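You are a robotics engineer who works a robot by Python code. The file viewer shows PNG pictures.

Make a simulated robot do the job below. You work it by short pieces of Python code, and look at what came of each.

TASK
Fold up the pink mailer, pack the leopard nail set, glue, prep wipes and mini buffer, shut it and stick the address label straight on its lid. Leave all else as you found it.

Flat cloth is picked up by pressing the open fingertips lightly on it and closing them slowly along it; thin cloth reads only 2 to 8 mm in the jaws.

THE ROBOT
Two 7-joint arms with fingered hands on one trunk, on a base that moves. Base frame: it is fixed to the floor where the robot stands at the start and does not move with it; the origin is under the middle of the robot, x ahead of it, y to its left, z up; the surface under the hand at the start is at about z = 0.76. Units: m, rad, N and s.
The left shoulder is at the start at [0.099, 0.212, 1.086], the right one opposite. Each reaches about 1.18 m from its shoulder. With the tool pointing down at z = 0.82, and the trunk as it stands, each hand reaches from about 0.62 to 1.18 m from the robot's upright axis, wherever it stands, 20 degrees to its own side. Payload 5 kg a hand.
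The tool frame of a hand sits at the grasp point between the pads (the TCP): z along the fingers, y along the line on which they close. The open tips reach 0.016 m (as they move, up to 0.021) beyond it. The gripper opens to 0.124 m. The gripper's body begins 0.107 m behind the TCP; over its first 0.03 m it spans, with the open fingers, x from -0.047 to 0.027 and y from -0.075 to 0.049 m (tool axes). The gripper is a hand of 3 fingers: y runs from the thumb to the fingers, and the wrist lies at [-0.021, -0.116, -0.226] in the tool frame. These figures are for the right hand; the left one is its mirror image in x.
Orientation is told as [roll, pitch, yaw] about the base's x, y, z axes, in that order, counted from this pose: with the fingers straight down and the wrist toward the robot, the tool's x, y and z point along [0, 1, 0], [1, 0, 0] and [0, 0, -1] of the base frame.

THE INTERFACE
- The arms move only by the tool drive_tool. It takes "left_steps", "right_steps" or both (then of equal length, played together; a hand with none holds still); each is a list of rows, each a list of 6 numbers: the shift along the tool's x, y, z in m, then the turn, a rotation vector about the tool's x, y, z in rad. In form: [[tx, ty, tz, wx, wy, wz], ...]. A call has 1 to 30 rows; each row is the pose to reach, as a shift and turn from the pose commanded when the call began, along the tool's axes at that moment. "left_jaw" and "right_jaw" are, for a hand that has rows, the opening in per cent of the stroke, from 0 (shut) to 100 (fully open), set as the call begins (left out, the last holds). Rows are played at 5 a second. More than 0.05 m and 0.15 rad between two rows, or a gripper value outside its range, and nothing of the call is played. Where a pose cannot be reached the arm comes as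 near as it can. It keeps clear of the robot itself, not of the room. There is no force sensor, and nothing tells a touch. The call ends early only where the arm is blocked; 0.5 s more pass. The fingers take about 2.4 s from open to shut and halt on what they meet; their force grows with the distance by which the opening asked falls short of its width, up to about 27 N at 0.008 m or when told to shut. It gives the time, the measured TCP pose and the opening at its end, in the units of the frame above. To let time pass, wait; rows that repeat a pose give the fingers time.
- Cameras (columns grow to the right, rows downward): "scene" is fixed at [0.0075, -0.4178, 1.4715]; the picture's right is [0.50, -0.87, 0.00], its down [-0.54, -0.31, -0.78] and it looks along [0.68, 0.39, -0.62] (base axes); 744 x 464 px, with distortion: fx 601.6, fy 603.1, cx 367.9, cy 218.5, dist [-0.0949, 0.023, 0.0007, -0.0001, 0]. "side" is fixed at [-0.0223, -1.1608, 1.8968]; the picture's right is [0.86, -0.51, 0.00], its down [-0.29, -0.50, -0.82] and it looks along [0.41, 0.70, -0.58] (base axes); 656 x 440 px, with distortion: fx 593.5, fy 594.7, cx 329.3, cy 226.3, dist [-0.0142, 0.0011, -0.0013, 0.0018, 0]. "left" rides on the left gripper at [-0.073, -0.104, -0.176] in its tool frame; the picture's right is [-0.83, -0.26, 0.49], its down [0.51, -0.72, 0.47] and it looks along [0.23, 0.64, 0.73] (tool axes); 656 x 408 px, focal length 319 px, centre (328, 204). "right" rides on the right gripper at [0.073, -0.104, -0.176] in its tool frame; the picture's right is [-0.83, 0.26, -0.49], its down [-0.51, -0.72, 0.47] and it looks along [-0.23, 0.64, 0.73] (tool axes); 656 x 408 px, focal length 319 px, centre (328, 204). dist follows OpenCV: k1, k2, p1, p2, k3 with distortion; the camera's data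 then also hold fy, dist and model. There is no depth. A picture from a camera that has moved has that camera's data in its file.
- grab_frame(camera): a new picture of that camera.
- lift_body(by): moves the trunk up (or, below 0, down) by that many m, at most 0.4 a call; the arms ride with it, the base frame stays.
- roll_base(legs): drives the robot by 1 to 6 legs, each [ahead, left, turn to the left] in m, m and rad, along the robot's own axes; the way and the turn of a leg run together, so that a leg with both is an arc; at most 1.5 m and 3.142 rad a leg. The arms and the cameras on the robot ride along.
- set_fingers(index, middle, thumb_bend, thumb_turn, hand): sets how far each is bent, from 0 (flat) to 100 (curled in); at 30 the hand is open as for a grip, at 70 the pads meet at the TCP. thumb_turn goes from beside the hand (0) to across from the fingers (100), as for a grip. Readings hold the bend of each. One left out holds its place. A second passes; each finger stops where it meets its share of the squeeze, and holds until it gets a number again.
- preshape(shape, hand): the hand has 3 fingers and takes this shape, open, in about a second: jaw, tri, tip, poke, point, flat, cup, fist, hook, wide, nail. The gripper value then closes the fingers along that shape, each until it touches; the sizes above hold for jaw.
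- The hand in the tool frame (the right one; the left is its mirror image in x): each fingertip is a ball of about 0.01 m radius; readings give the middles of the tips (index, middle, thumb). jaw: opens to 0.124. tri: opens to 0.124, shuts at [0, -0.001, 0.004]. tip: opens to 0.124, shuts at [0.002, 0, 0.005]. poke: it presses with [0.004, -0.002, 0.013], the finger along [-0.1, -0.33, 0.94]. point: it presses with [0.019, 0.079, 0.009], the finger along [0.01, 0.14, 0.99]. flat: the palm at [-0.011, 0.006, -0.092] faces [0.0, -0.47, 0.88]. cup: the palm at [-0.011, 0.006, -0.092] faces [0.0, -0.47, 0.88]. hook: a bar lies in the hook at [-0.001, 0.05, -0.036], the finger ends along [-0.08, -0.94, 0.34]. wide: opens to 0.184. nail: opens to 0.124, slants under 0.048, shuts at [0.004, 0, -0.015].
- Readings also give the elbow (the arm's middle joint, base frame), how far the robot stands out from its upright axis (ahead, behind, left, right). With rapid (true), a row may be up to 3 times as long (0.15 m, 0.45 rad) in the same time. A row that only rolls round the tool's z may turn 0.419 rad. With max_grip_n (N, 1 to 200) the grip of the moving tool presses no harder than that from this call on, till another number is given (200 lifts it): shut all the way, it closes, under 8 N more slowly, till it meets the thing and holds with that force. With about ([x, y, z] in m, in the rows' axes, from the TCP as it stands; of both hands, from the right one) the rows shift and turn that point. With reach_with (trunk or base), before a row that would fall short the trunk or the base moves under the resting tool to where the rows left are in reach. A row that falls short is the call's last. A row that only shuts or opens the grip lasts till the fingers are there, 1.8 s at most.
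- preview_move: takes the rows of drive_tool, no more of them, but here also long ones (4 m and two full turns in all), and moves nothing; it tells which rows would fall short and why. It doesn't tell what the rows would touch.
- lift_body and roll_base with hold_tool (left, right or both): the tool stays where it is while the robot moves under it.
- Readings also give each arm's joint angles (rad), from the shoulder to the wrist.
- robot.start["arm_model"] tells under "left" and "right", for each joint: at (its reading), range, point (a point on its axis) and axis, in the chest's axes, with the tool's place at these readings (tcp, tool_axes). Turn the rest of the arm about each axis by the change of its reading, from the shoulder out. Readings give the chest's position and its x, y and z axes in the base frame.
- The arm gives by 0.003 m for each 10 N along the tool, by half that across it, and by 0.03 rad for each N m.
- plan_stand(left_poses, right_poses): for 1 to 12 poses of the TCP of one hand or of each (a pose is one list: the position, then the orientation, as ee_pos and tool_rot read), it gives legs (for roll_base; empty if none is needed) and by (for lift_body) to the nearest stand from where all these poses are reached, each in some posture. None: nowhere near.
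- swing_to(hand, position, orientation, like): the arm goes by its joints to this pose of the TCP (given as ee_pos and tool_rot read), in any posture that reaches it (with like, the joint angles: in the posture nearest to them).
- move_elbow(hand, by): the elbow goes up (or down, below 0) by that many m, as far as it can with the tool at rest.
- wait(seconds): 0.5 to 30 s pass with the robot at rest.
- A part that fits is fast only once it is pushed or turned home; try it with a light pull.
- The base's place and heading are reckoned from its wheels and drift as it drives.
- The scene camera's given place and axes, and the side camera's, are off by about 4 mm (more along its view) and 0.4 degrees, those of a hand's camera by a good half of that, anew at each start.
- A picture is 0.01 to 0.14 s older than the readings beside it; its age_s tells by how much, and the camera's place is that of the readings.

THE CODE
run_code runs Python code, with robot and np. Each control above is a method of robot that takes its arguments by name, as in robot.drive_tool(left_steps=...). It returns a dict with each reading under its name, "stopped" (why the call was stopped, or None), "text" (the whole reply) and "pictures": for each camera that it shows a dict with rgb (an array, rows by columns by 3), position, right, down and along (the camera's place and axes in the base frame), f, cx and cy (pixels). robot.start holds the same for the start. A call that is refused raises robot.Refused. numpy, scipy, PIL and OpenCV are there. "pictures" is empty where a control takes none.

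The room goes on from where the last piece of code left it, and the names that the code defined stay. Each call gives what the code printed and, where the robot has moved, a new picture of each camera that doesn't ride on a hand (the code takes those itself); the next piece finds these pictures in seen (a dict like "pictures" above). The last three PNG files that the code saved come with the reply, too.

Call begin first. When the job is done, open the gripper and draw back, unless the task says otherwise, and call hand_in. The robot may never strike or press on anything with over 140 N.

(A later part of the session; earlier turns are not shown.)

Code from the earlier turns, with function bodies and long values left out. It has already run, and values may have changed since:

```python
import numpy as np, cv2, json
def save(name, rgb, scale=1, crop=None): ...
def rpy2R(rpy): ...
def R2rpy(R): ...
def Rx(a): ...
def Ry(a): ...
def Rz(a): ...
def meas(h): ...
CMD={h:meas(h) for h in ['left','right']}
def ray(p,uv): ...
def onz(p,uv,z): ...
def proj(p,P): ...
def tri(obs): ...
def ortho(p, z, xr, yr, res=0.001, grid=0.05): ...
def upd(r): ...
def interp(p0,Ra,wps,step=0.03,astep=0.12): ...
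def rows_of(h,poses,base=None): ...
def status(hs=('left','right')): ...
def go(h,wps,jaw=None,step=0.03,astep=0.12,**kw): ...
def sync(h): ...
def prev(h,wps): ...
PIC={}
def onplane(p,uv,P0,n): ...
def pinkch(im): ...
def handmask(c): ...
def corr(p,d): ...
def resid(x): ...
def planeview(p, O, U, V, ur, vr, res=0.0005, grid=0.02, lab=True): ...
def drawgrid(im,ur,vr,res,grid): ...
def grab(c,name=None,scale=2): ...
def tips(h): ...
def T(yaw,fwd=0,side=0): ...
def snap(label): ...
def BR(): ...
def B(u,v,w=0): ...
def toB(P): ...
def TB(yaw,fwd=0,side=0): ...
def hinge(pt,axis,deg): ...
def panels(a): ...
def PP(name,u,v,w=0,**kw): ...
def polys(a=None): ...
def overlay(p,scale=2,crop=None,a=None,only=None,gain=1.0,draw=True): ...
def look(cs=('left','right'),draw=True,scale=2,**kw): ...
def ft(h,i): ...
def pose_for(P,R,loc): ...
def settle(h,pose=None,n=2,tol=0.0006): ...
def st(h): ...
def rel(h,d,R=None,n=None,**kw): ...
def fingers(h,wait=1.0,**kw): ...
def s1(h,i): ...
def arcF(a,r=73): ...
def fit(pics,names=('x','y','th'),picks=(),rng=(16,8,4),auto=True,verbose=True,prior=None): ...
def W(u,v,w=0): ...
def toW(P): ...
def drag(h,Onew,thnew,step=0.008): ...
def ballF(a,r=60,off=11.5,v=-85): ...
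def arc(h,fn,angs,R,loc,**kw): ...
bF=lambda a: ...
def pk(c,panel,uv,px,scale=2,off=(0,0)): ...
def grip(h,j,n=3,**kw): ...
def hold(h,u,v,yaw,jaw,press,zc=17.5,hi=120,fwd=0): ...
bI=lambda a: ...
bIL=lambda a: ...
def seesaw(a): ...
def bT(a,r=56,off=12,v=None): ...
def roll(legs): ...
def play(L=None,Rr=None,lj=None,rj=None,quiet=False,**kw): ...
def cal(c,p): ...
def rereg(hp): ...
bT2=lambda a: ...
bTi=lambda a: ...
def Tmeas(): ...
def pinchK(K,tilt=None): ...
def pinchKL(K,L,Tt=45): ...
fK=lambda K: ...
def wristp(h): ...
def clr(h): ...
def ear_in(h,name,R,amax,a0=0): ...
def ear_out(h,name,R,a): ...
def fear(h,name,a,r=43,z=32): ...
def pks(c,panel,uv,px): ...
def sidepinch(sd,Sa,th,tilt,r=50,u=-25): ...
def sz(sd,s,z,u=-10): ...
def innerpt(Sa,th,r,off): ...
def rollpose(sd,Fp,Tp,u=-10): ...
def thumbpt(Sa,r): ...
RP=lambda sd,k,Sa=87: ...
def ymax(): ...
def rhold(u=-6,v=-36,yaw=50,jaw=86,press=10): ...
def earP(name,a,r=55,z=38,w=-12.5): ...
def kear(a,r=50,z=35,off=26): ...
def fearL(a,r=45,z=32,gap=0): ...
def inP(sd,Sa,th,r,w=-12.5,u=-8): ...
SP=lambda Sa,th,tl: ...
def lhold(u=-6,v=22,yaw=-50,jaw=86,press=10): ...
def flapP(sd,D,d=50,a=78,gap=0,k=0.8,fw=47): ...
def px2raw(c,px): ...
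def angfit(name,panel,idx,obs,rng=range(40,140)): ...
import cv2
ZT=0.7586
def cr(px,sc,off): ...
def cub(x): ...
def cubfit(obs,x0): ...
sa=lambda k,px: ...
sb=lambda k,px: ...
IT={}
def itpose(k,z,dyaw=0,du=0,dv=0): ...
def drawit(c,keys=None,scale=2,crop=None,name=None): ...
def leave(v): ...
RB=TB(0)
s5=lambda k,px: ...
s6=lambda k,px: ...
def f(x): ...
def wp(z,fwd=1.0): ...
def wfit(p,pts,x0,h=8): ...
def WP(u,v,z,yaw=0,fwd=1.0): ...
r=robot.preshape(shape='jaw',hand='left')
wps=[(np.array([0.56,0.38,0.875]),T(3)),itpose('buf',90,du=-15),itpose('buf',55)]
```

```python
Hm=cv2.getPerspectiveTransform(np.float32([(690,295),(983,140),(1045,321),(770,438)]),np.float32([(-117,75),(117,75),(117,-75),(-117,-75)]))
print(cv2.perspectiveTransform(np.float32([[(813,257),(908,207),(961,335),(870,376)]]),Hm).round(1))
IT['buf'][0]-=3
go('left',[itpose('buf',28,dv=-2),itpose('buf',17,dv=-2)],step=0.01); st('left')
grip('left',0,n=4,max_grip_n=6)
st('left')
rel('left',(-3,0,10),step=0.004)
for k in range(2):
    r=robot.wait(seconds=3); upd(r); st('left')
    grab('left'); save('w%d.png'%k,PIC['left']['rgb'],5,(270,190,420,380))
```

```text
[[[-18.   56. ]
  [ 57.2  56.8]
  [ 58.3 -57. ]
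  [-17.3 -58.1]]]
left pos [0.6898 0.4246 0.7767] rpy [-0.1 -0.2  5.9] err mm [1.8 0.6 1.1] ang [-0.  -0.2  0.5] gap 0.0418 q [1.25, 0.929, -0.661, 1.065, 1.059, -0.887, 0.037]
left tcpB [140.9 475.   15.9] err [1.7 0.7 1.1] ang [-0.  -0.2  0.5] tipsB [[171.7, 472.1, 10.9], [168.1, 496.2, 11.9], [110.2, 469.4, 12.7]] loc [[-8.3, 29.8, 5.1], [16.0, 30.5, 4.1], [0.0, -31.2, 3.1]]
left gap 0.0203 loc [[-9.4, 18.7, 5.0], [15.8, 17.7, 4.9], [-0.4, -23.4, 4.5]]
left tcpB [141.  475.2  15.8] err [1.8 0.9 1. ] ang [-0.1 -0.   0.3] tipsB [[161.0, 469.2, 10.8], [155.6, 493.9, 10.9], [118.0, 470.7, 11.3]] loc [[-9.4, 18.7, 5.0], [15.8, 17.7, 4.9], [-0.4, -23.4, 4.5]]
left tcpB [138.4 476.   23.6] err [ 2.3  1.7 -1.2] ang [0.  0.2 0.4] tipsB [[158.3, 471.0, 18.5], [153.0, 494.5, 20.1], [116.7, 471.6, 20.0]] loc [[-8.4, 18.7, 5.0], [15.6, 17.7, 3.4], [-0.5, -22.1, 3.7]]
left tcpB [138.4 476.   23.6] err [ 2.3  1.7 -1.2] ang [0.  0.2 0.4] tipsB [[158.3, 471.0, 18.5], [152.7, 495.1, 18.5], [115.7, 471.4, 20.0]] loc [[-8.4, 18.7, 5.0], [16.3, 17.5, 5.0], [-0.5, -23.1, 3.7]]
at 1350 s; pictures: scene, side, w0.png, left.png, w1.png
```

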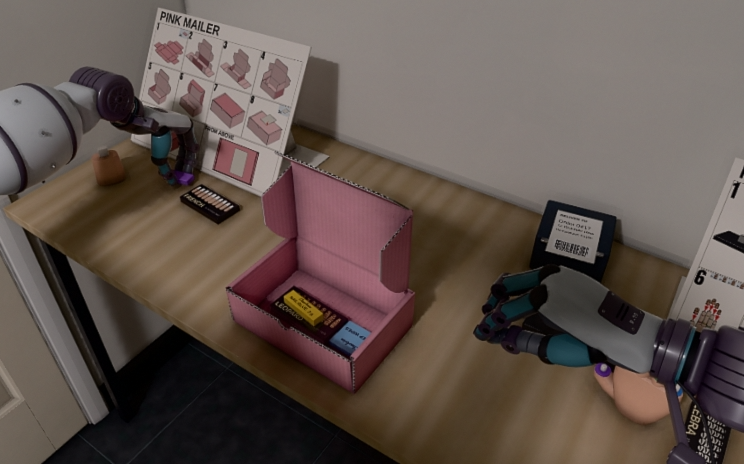

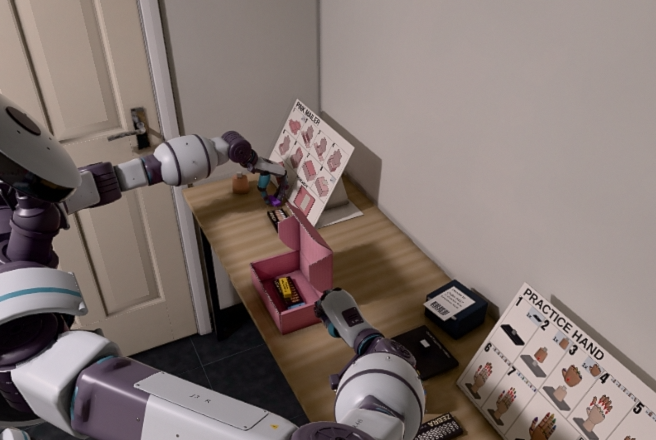

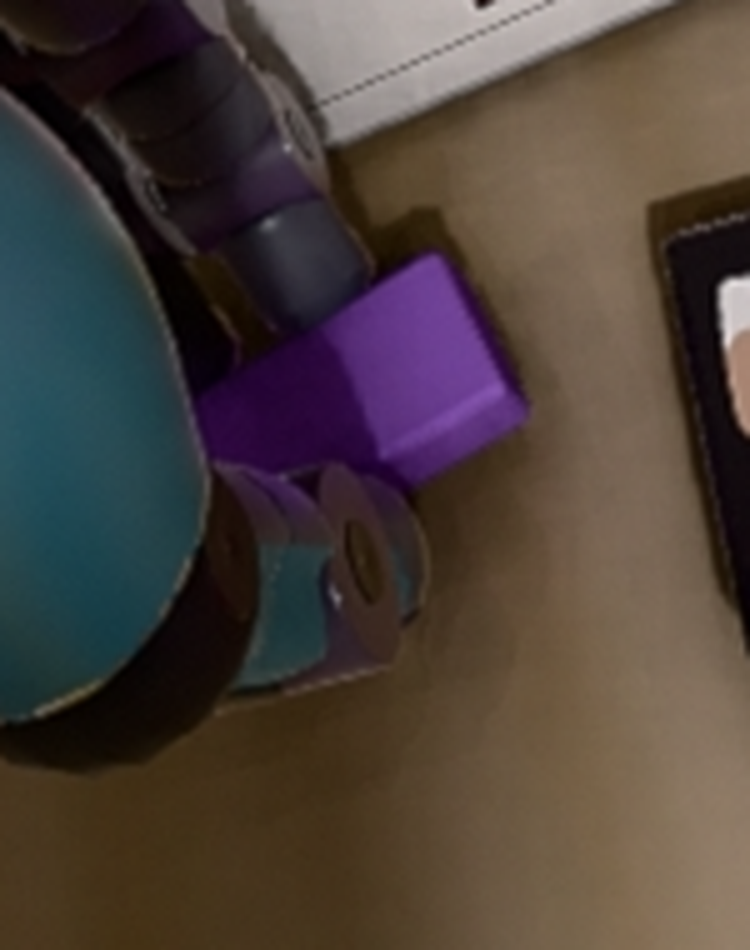

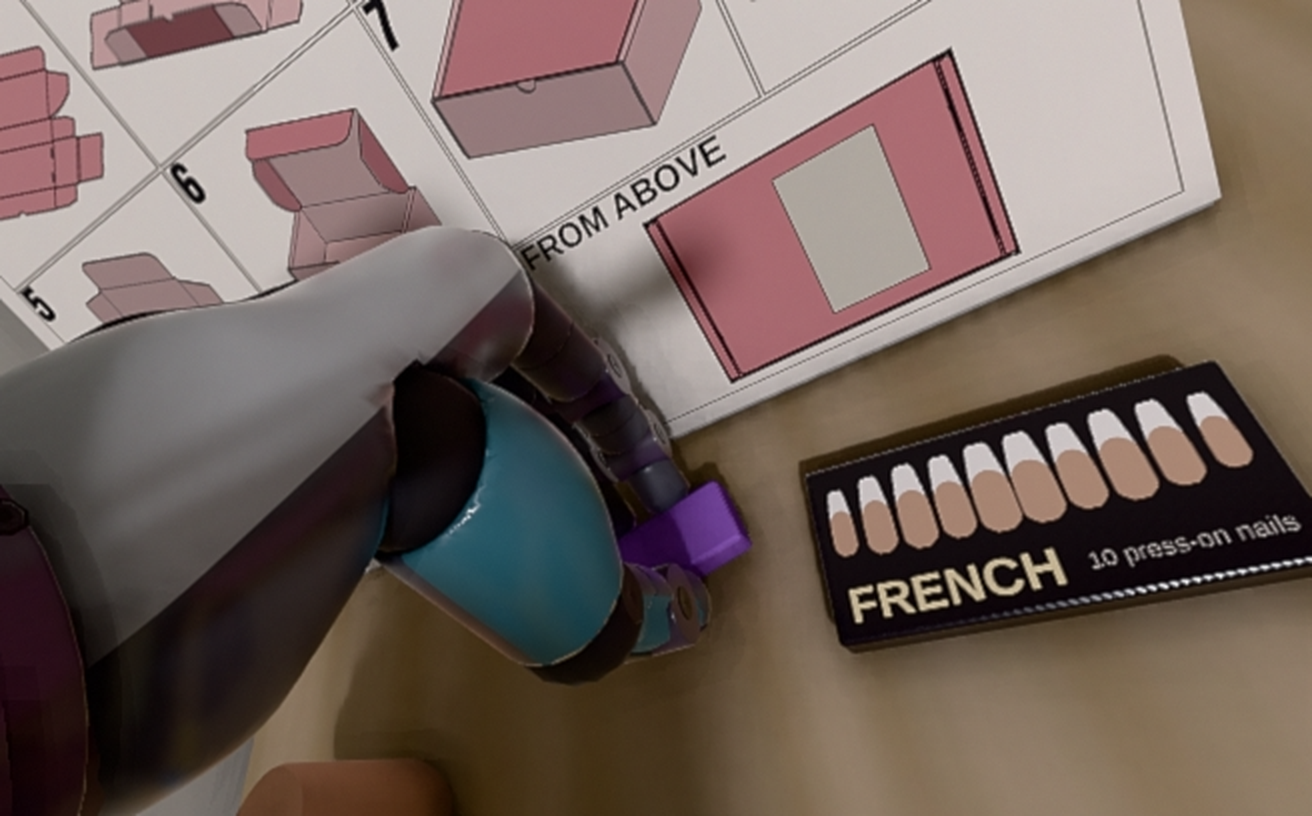

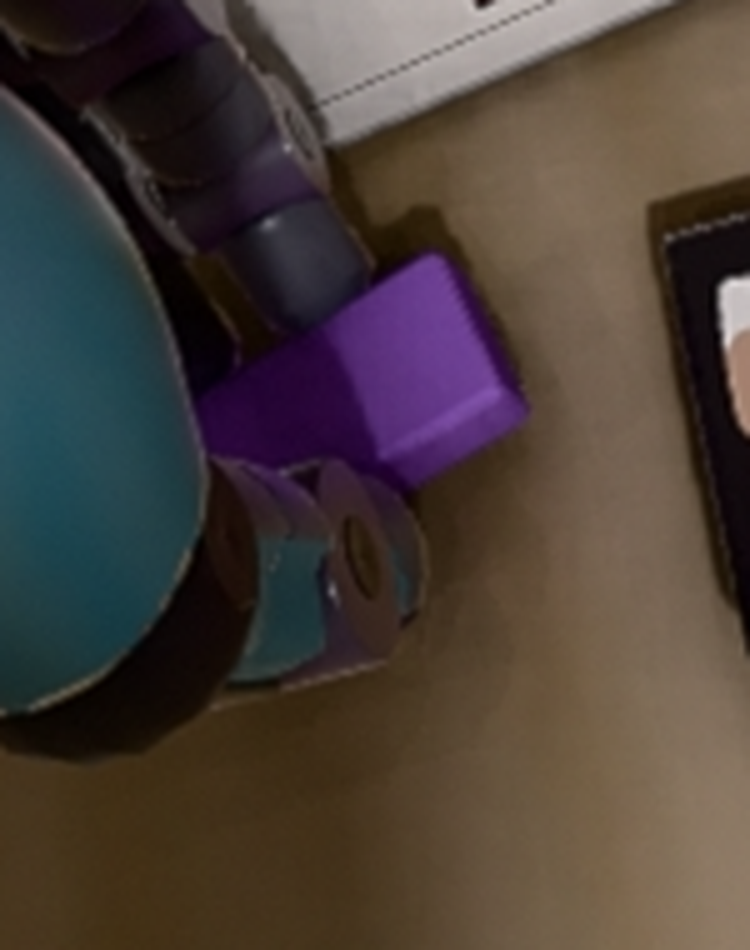

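```python
rel('left',(-30,0,25),step=0.012)
wps=[(np.array([0.58,0.40,0.86]),T(3)),(B(-60,270,114),RB),(B(-65,30,114),RB),(B(-30,-10,111),RB),(B(-28,-58,109),RB),(B(-10,-59,75),RB),(B(1,-59,45),RB)]
go('left',wps,step=0.025); settle('left',n=1); st('left')
go('left',[(B(1,-59,27),RB)],step=0.006); st('left')
look(['left'],draw=False,gain=1.5)
```

```text
left pos [ 0.5149 -0.0965  0.8058] rpy [-0.2  0.5 -3.8] err mm [ 4.9  0.8 -0. ] ang [-0.1  0.5  0.5] gap 0.0194 q [1.127, 0.703, -0.909, 2.049, 0.447, -1.436, 0.93]
left tcpB [ -0.8 -57.8  45.8] err [-1.8  1.2  0.8] ang [0.1 0.  0. ] tipsB [[17.9, -66.2, 40.8], [17.4, -42.5, 41.6], [-23.9, -58.3, 42.1]] loc [[-8.4, 18.7, 5.0], [15.3, 18.2, 4.2], [-0.5, -23.1, 3.7]]
left pos [ 0.5096 -0.0975  0.7887] rpy [ 0.2 -0.1 -4.3] err mm [-0.4 -0.2  0.9] ang [ 0.2 -0.1  0. ] gap 0.0199 q [1.103, 0.703, -0.92, 2.049, 0.414, -1.414, 0.93]
left tcpB [  0.6 -59.2  27.9] err [-0.4 -0.2  0.9] ang [ 0.2 -0.1  0. ] tipsB [[19.3, -67.6, 22.9], [17.4, -44.0, 23.8], [-22.5, -59.7, 24.2]] loc [[-8.4, 18.7, 5.0], [15.2, 16.8, 4.2], [-0.5, -23.1, 3.7]]
at 1360 s; pictures: scene, side, v_left.png
```

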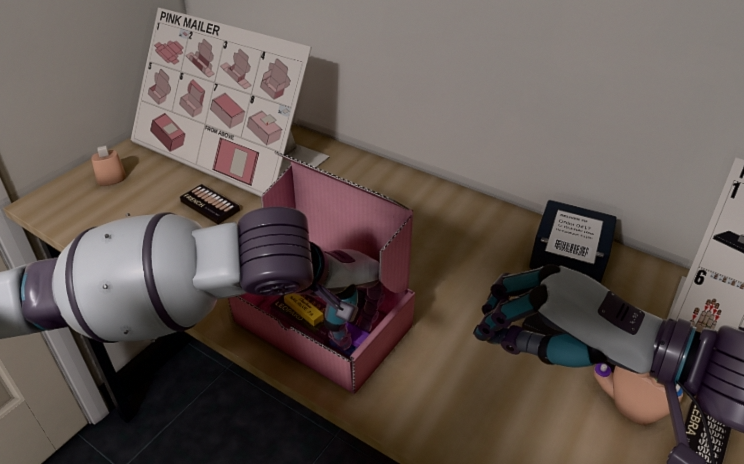

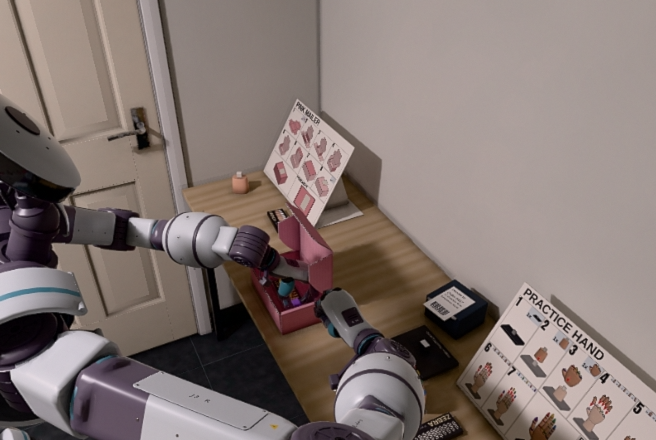

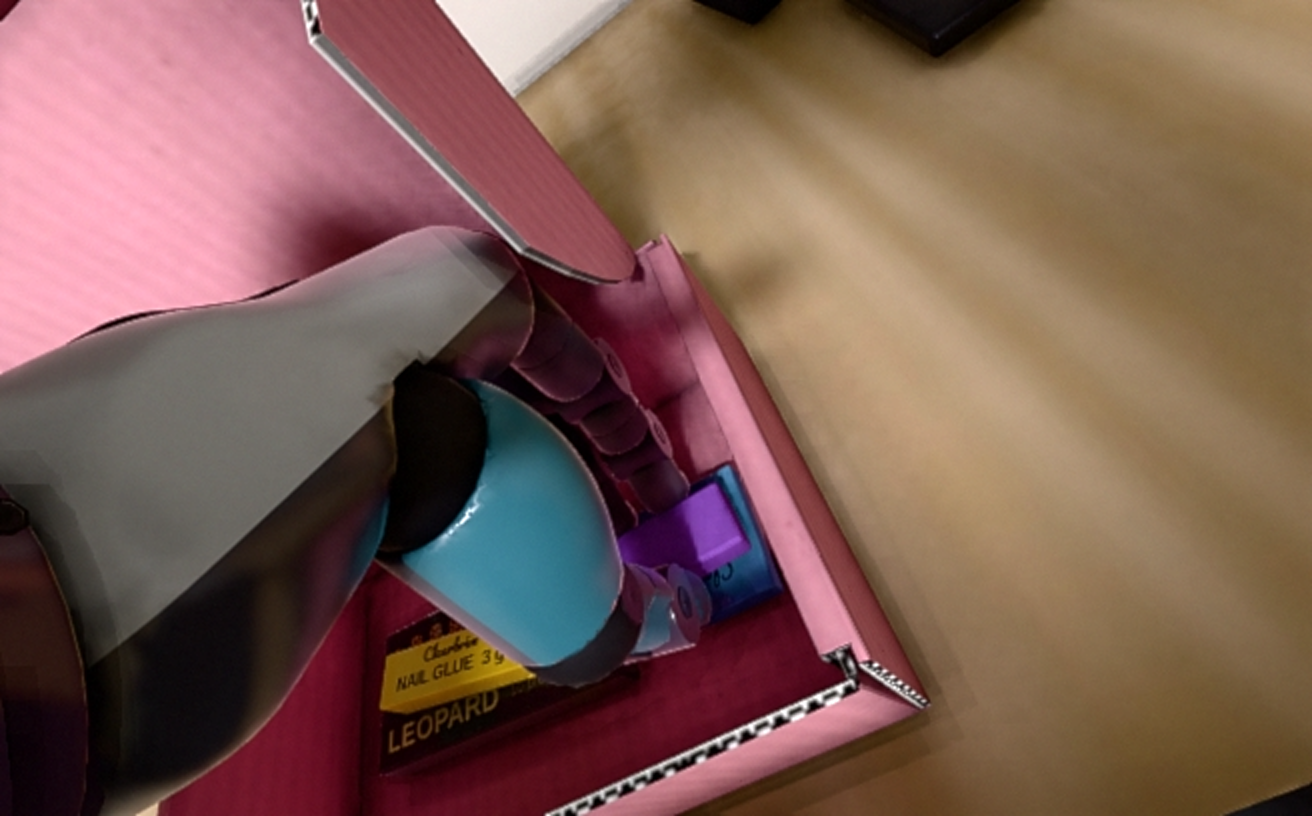

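```python
go('left',[(B(1,-60,26),RB)],step=0.006,quiet=True)
grip('left',30,n=2)
go('left',[(B(0,-59,50),RB),(B(-12,-55,80),RB),(B(-30,-45,112),RB),(B(-75,40,125),RB)],step=0.02)
settle('left')
grab('left'); grab('scene'); grab('side'); grab('right')
fit([PIC['left'],PIC['scene'],PIC['side']],names=('x','y','th','L','T'))
s0=robot.start['pictures']['scene']
def cardpts(p,guess):
    return None
for a,b in (((155,9),(158,8)),((128,143),(131,140))):
    print(toW(onz(PIC['scene'],a,ZT+(0.265 if a[1]<50 else 0))).round(0),toW(onz(PIC['scene'],b,ZT+(0.265 if a[1]<50 else 0))).round(0))
look(['scene','left','right'])
```

```text
left gap 0.0376 loc [[-9.2, 28.3, 4.7], [14.7, 27.8, 5.2], [0.0, -29.9, 4.3]]
left pos [0.4416 0.0059 0.8883] rpy [-0.  -0.1 -4.3] err mm [-0.1 -1.3  2.5] ang [-0.  -0.1  0. ] gap 0.0376 q [1.061, 0.998, -0.74, 2.307, 0.644, -1.438, 0.927]
fit {'x': 513.3, 'y': -38.8, 'th': -4.5, 'L': 2.2, 'T': 47.0} n {'base': 106, 'F': 98, 'T': 41, 'FR': 11, 'SR': 61, 'MR': 18, 'K': 10, 'L': 53, 'FL': 14, 'DL': 9, 'SL': 23, 'ML': 15, 'IL': 12, 'KR': 7, 'DR': 30, 'KL': 3, 'IR': 13} med 0.79 picks []
[[257. 673. 263.]] [[264. 672. 263.]]
[[110. 676.  -2.]] [[123. 680.  -2.]]
at 1367 s; pictures: scene, side, v_scene.png, v_left.png, v_right.png
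```

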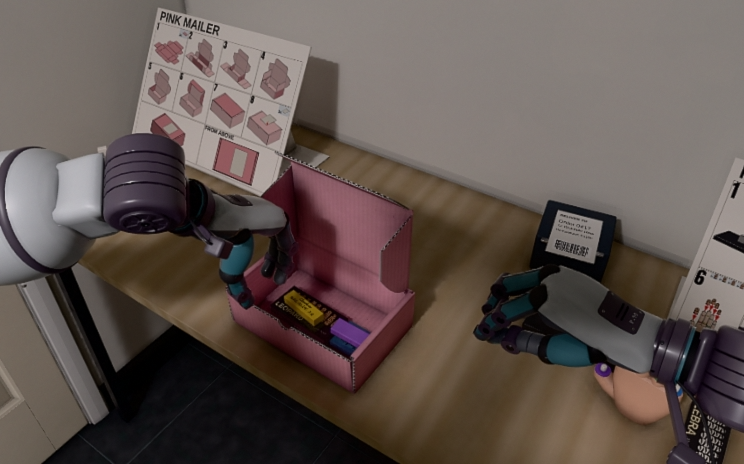

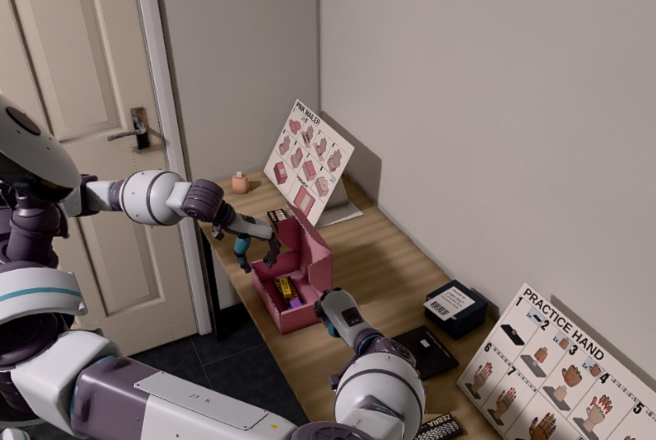

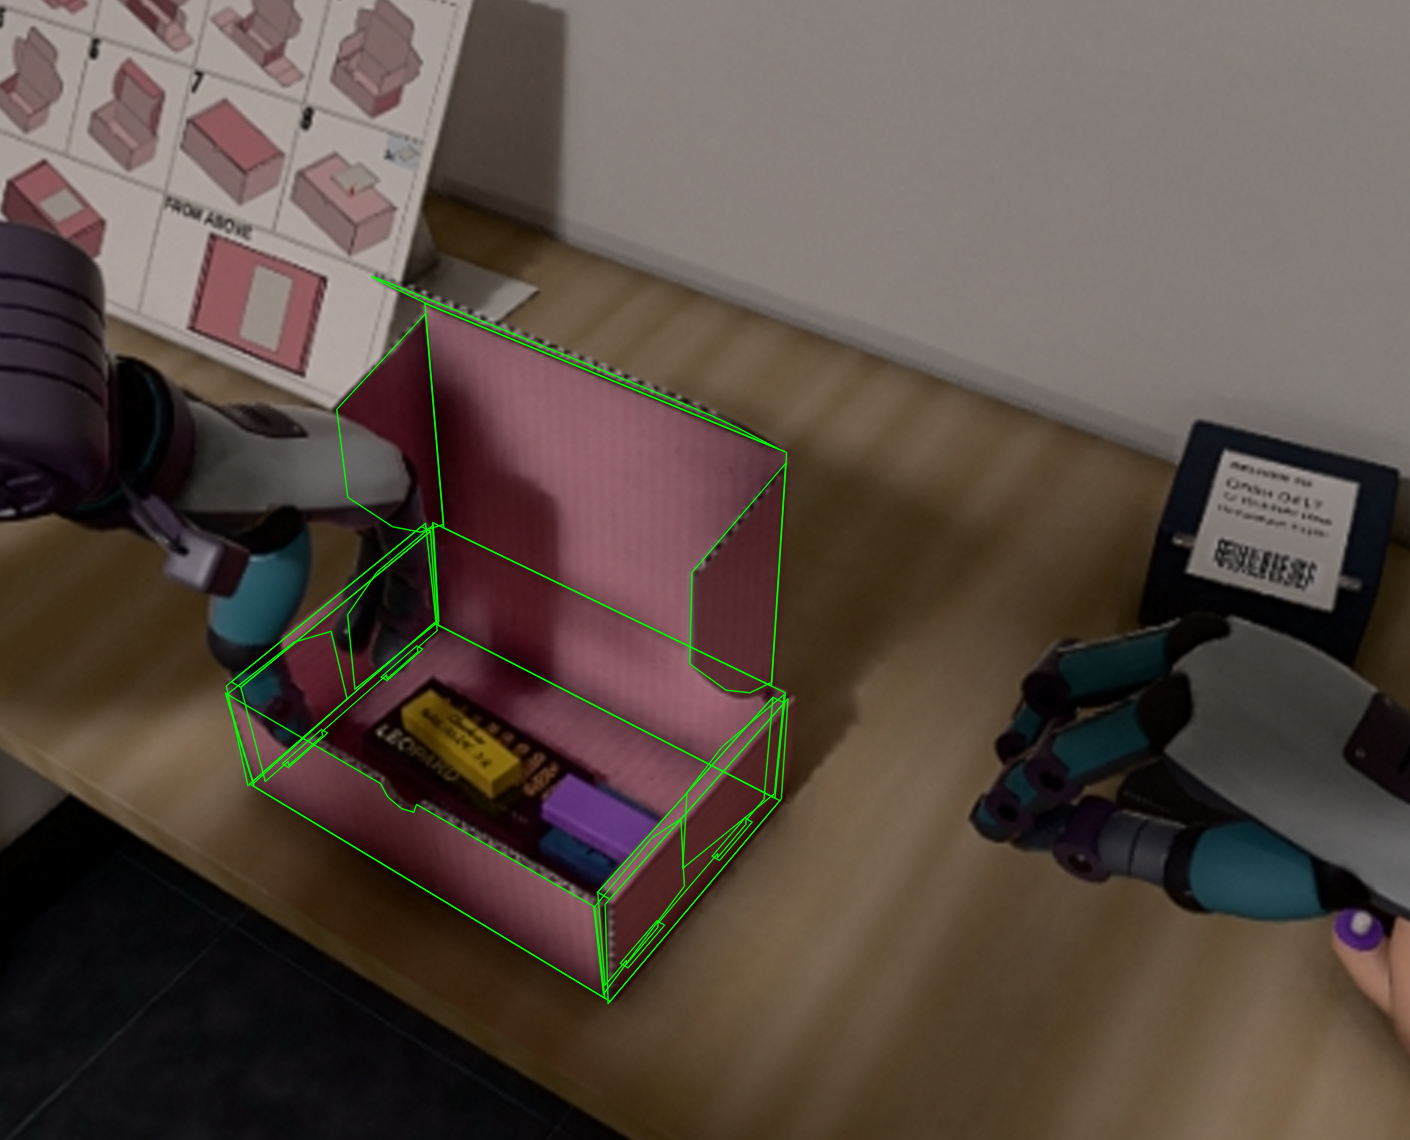

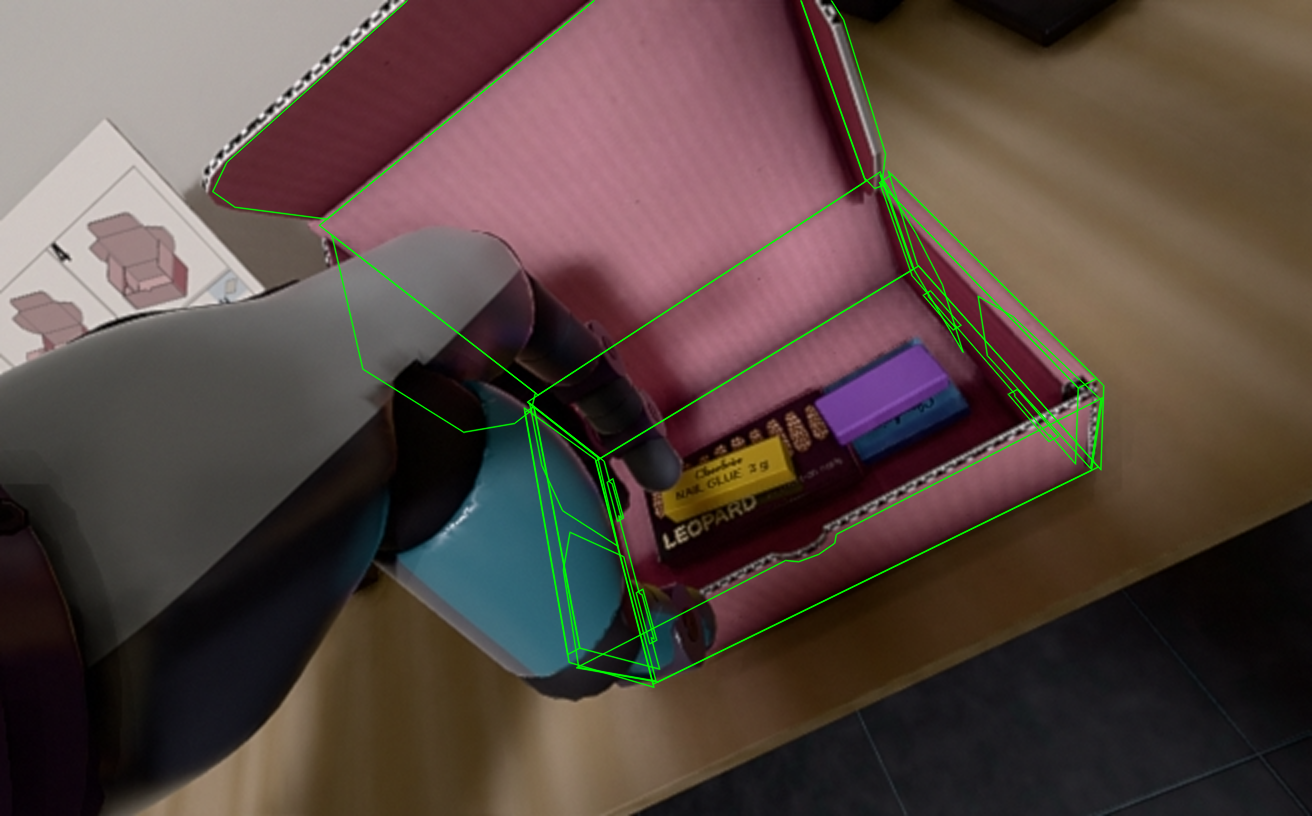

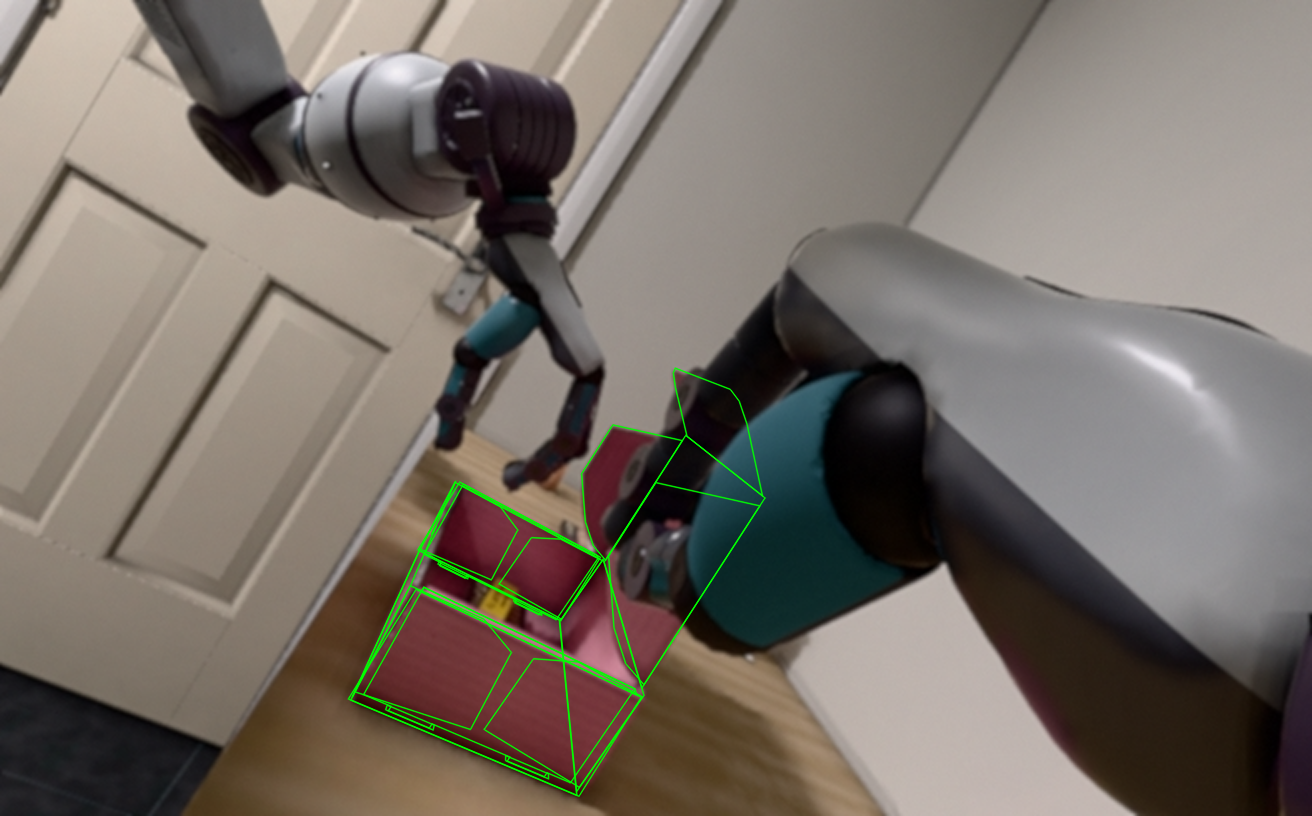

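```python
RB=TB(0)
def holdR(v=-100,z=36,side=60,u=0): return (B(u,v,z),TB(0,0,side))
print(TB(0,0,60).round(2))
p,R=CMD['right']; print(toB(p))
wR=[(B(0,-250,140),TB(45,25,30)),(B(0,-220,110),TB(0,0,60)),holdR(-160,70),holdR()]
print(prev('right',wR))
def lidpts(phi,Tt,sf=35,st_=38,uh=78,zh=73,r=11.5):
    a=np.radians(phi); b=np.radians(phi-Tt)
    H=np.array([uh-143.5*np.cos(a),zh+143.5*np.sin(a)])
    Pf=H-sf*np.array([-np.cos(a),np.sin(a)])+r*np.array([np.sin(a),np.cos(a)])
    Pt=H+st_*np.array([-np.cos(b),np.sin(b)])+r*np.array([np.sin(b),np.cos(b)])
    tip=H+68*np.array([-np.cos(b),np.sin(b)])
    return H,Pf,Pt,tip
def fpose(Pf,tilt,yf,v=-10,zf=5.0):
    t=np.radians(tilt); ey=np.array([np.cos(t),np.sin(t)]); ez=np.array([np.sin(t),-np.cos(t)])
    c=Pf-yf*ey-zf*ez
    return (B(c[0],v,c[1]),TB(0,tilt))
wL=[(B(-60,-10,240),TB(0,-10)),(B(10,-10,300),TB(0,-10))]+[fpose(lidpts(ph,47,30)[1],-10,72) for ph in (91,70,50,35)]+[fpose(lidpts(35,47)[1],-10,34),fpose(lidpts(27,104)[1],27,34),fpose(lidpts(0,90)[1],0,34)]
print(prev('left',wL))
```

```text
[[ 0.04  1.    0.07]
 [ 0.5  -0.08  0.86]
 [ 0.87  0.   -0.5 ]]
[ -27.2975 -273.2724  194.0366]
every row is in reach
right fingertips at the last pose, as now bent (base frame): [[0.509, -0.128, 0.803], [0.505, -0.141, 0.783], [0.499, -0.135, 0.796]]
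every row is in reach
left fingertips at the last pose, as now bent (base frame): [[0.475, -0.055, 0.845], [0.477, -0.031, 0.845], [0.418, -0.042, 0.846]]
at 1367 s; pictures: scene, side
```

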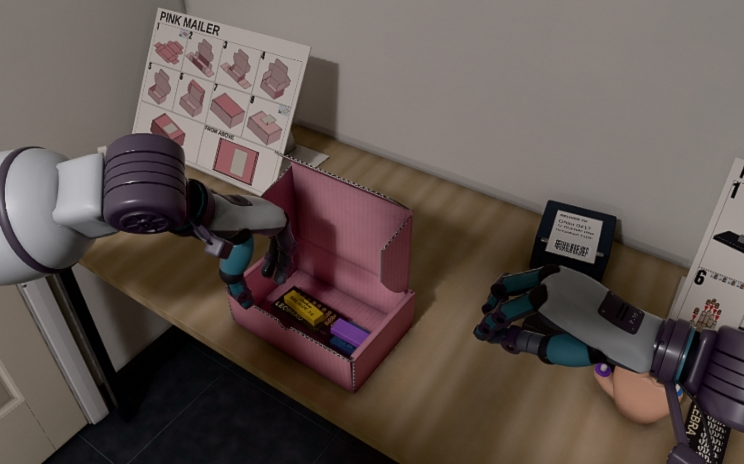

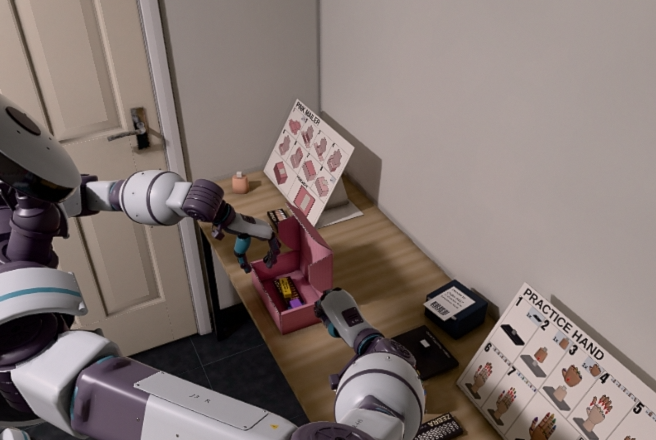

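```python
go('right',[(B(-10,-255,160),TB(45,25,30)),(B(0,-220,120),TB(0,0,60))],step=0.03,astep=0.12)
r=robot.preshape(shape='wide',hand='right'); upd(r)
for j in (78,84,90,100): grip('right',j,n=2)
settle('right'); st('right')
look(['scene','side','right'])
```

```text
right pos [ 0.4963 -0.2571  0.8821] rpy [60.2  0.1 -4.2] err mm [0.5 1.  1.3] ang [0.2 0.  0.4] gap 0.0 q [1.129, 0.99, -1.077, 2.089, 0.517, -0.417, 1.784]
right gap 0.1432 loc [[8.4, 80.3, -0.7], [-16.6, 80.4, -1.2], [0.3, -82.2, -3.6]]
right gap 0.1536 loc [[8.4, 85.6, -6.1], [-16.3, 87.1, -4.7], [-0.2, -86.8, -6.9]]
right gap 0.1671 loc [[9.0, 91.9, -10.8], [-15.4, 93.1, -10.0], [0.3, -94.3, -10.7]]
right gap 0.1838 loc [[10.1, 101.4, -19.1], [-16.7, 102.3, -17.8], [0.0, -103.5, -19.9]]
right tcpB [  -0.2 -221.5  120.1] err [-0.2 -1.5  0.1] ang [ 0.1 -0.1 -0.2] tipsB [[101.1, -233.4, 138.5], [102.0, -245.6, 114.6], [-103.8, -238.4, 129.9]] loc [[10.1, 101.4, -19.1], [-16.7, 102.3, -17.8], [0.0, -103.5, -19.9]]
at 1377 s; pictures: scene, side, v_scene.png, v_side.png, v_right.png
```

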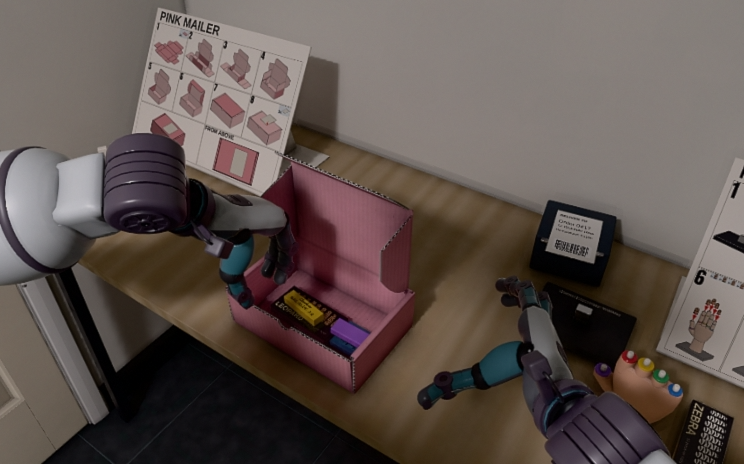

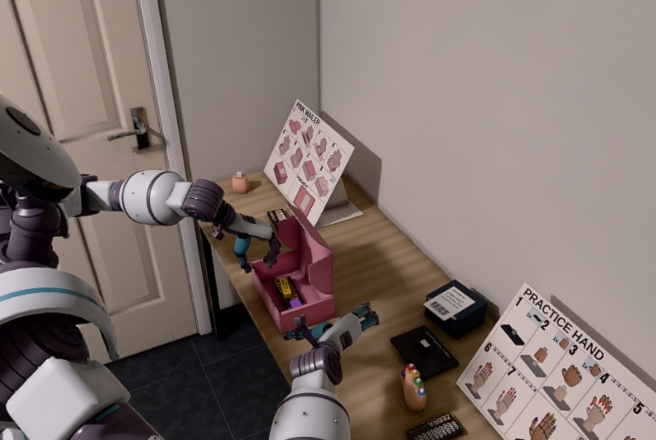

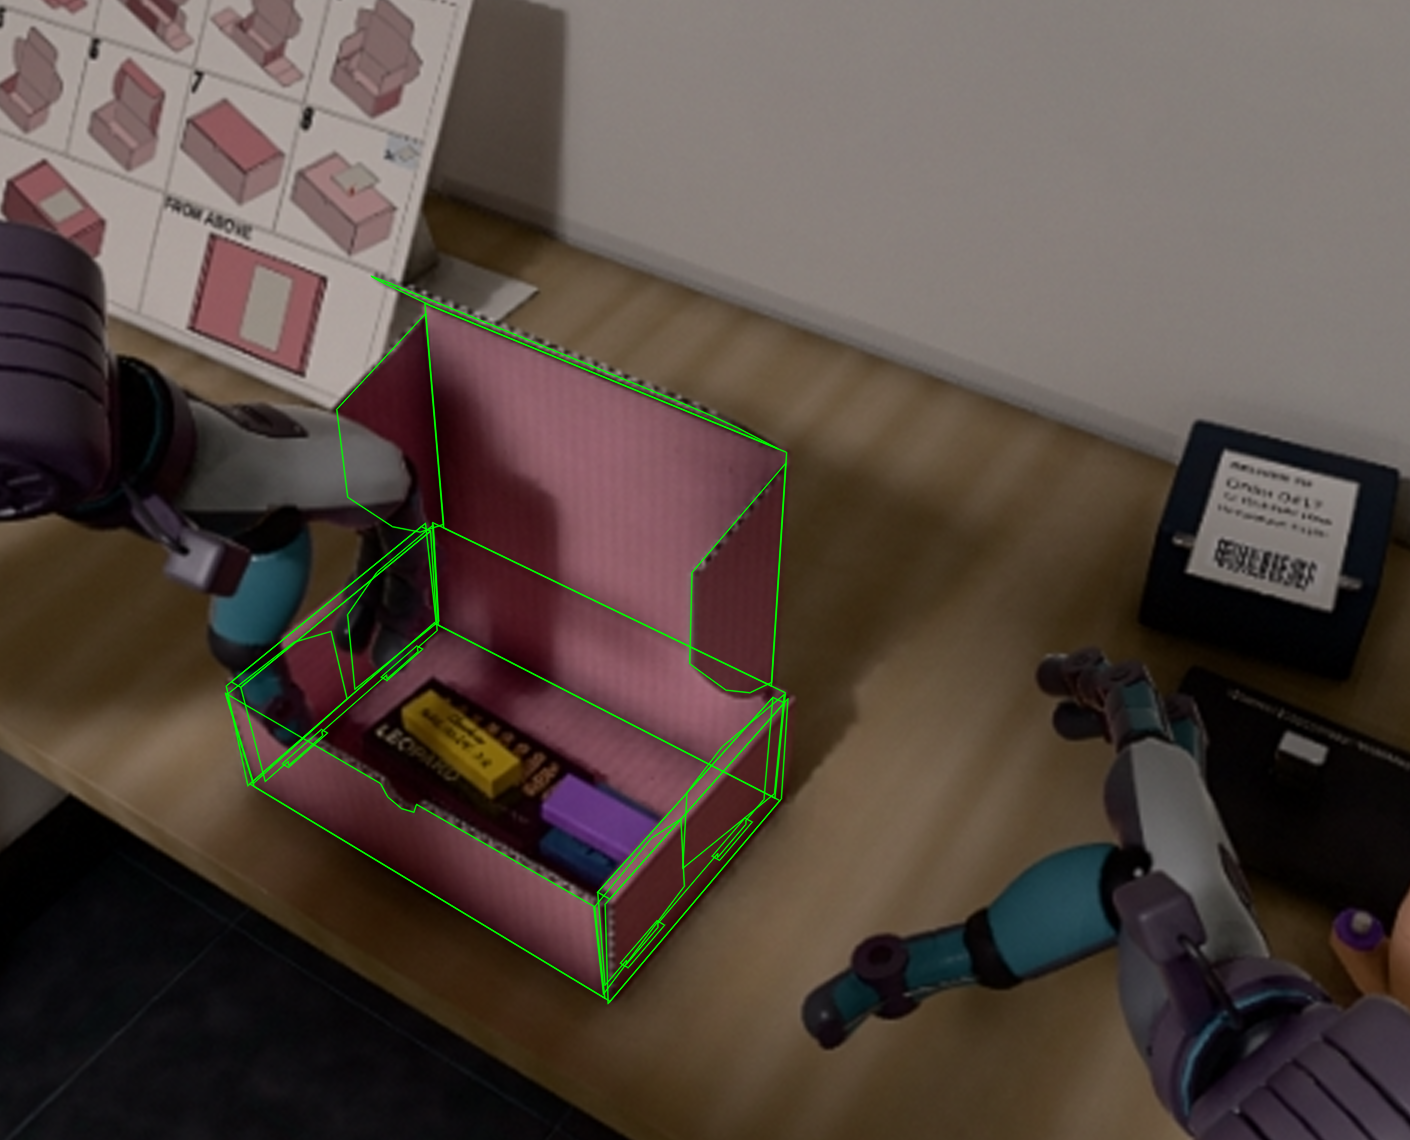

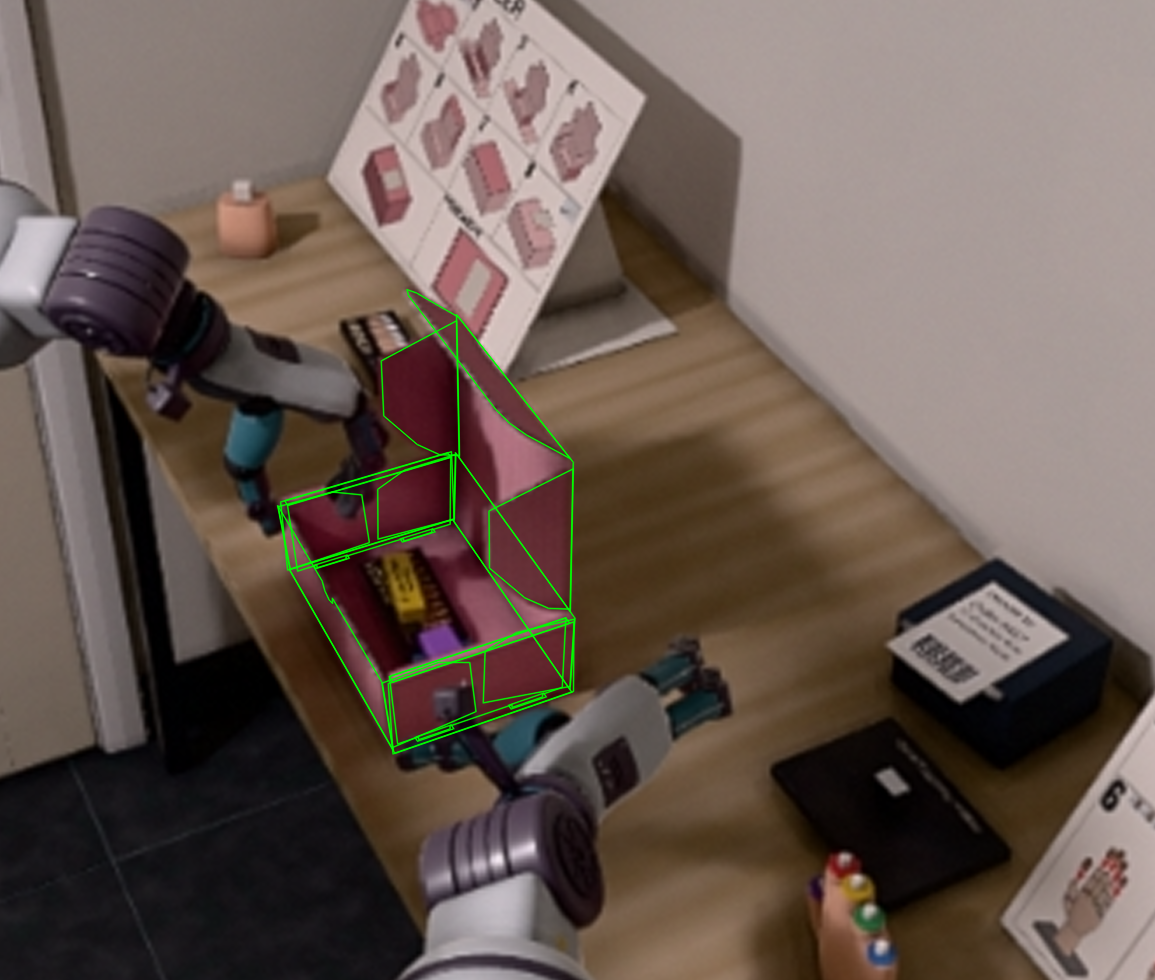

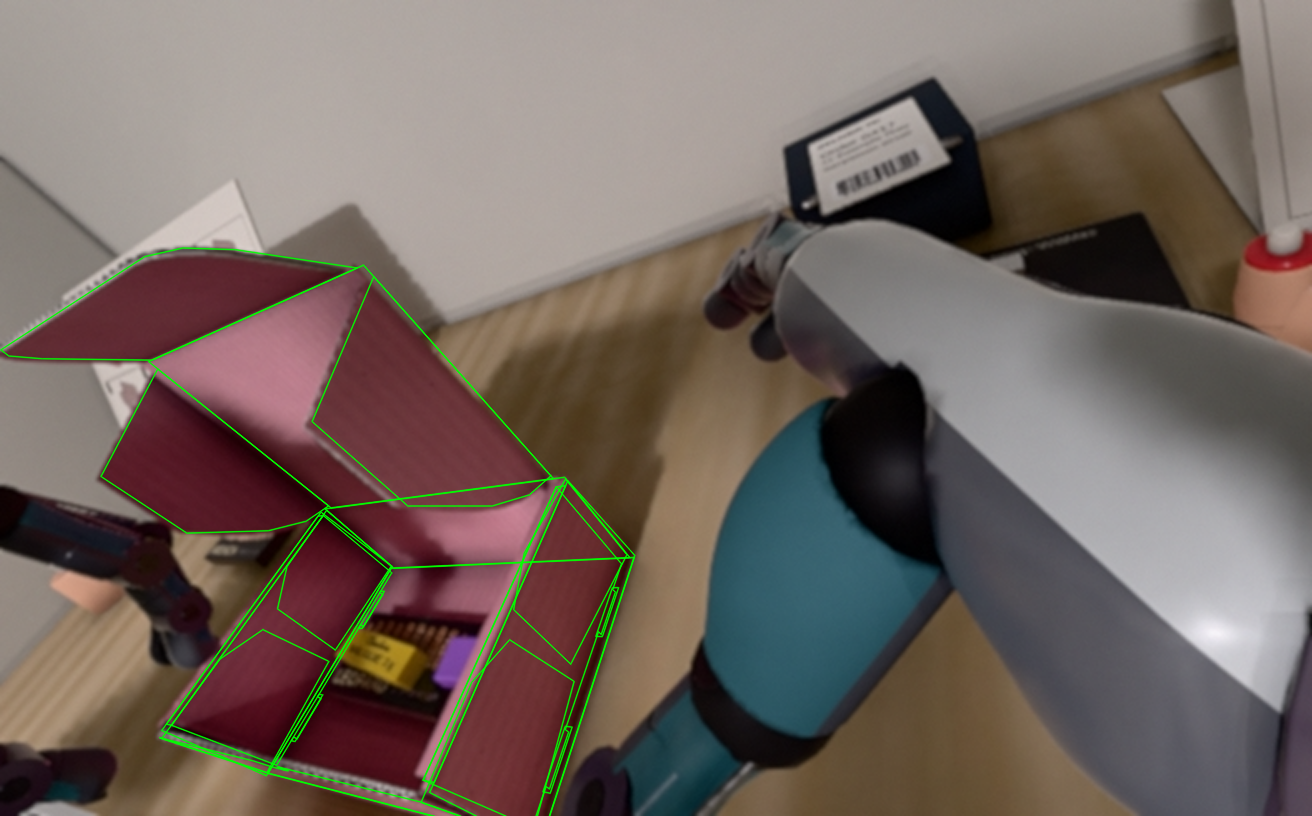

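```python
go('right',[holdR(-170,78),holdR(-120,48)],step=0.02,quiet=True); settle('right')
go('right',[holdR(-90,29)],step=0.01,quiet=True); st('right')
look(['scene','side','right'],draw=False,gain=1.3)
```

```text
right tcpB [ -1.8 -88.8  29.8] err [-1.8  1.2  0.8] ang [-0.2 -0.5 -0.1] tipsB [[99.4, -100.4, 49.0], [100.5, -112.8, 25.2], [-105.5, -105.8, 38.9]] loc [[10.1, 101.4, -19.1], [-16.7, 102.3, -17.8], [0.0, -103.5, -19.9]]
at 1382 s; pictures: scene, side, v_scene.png, v_side.png, v_right.png
```

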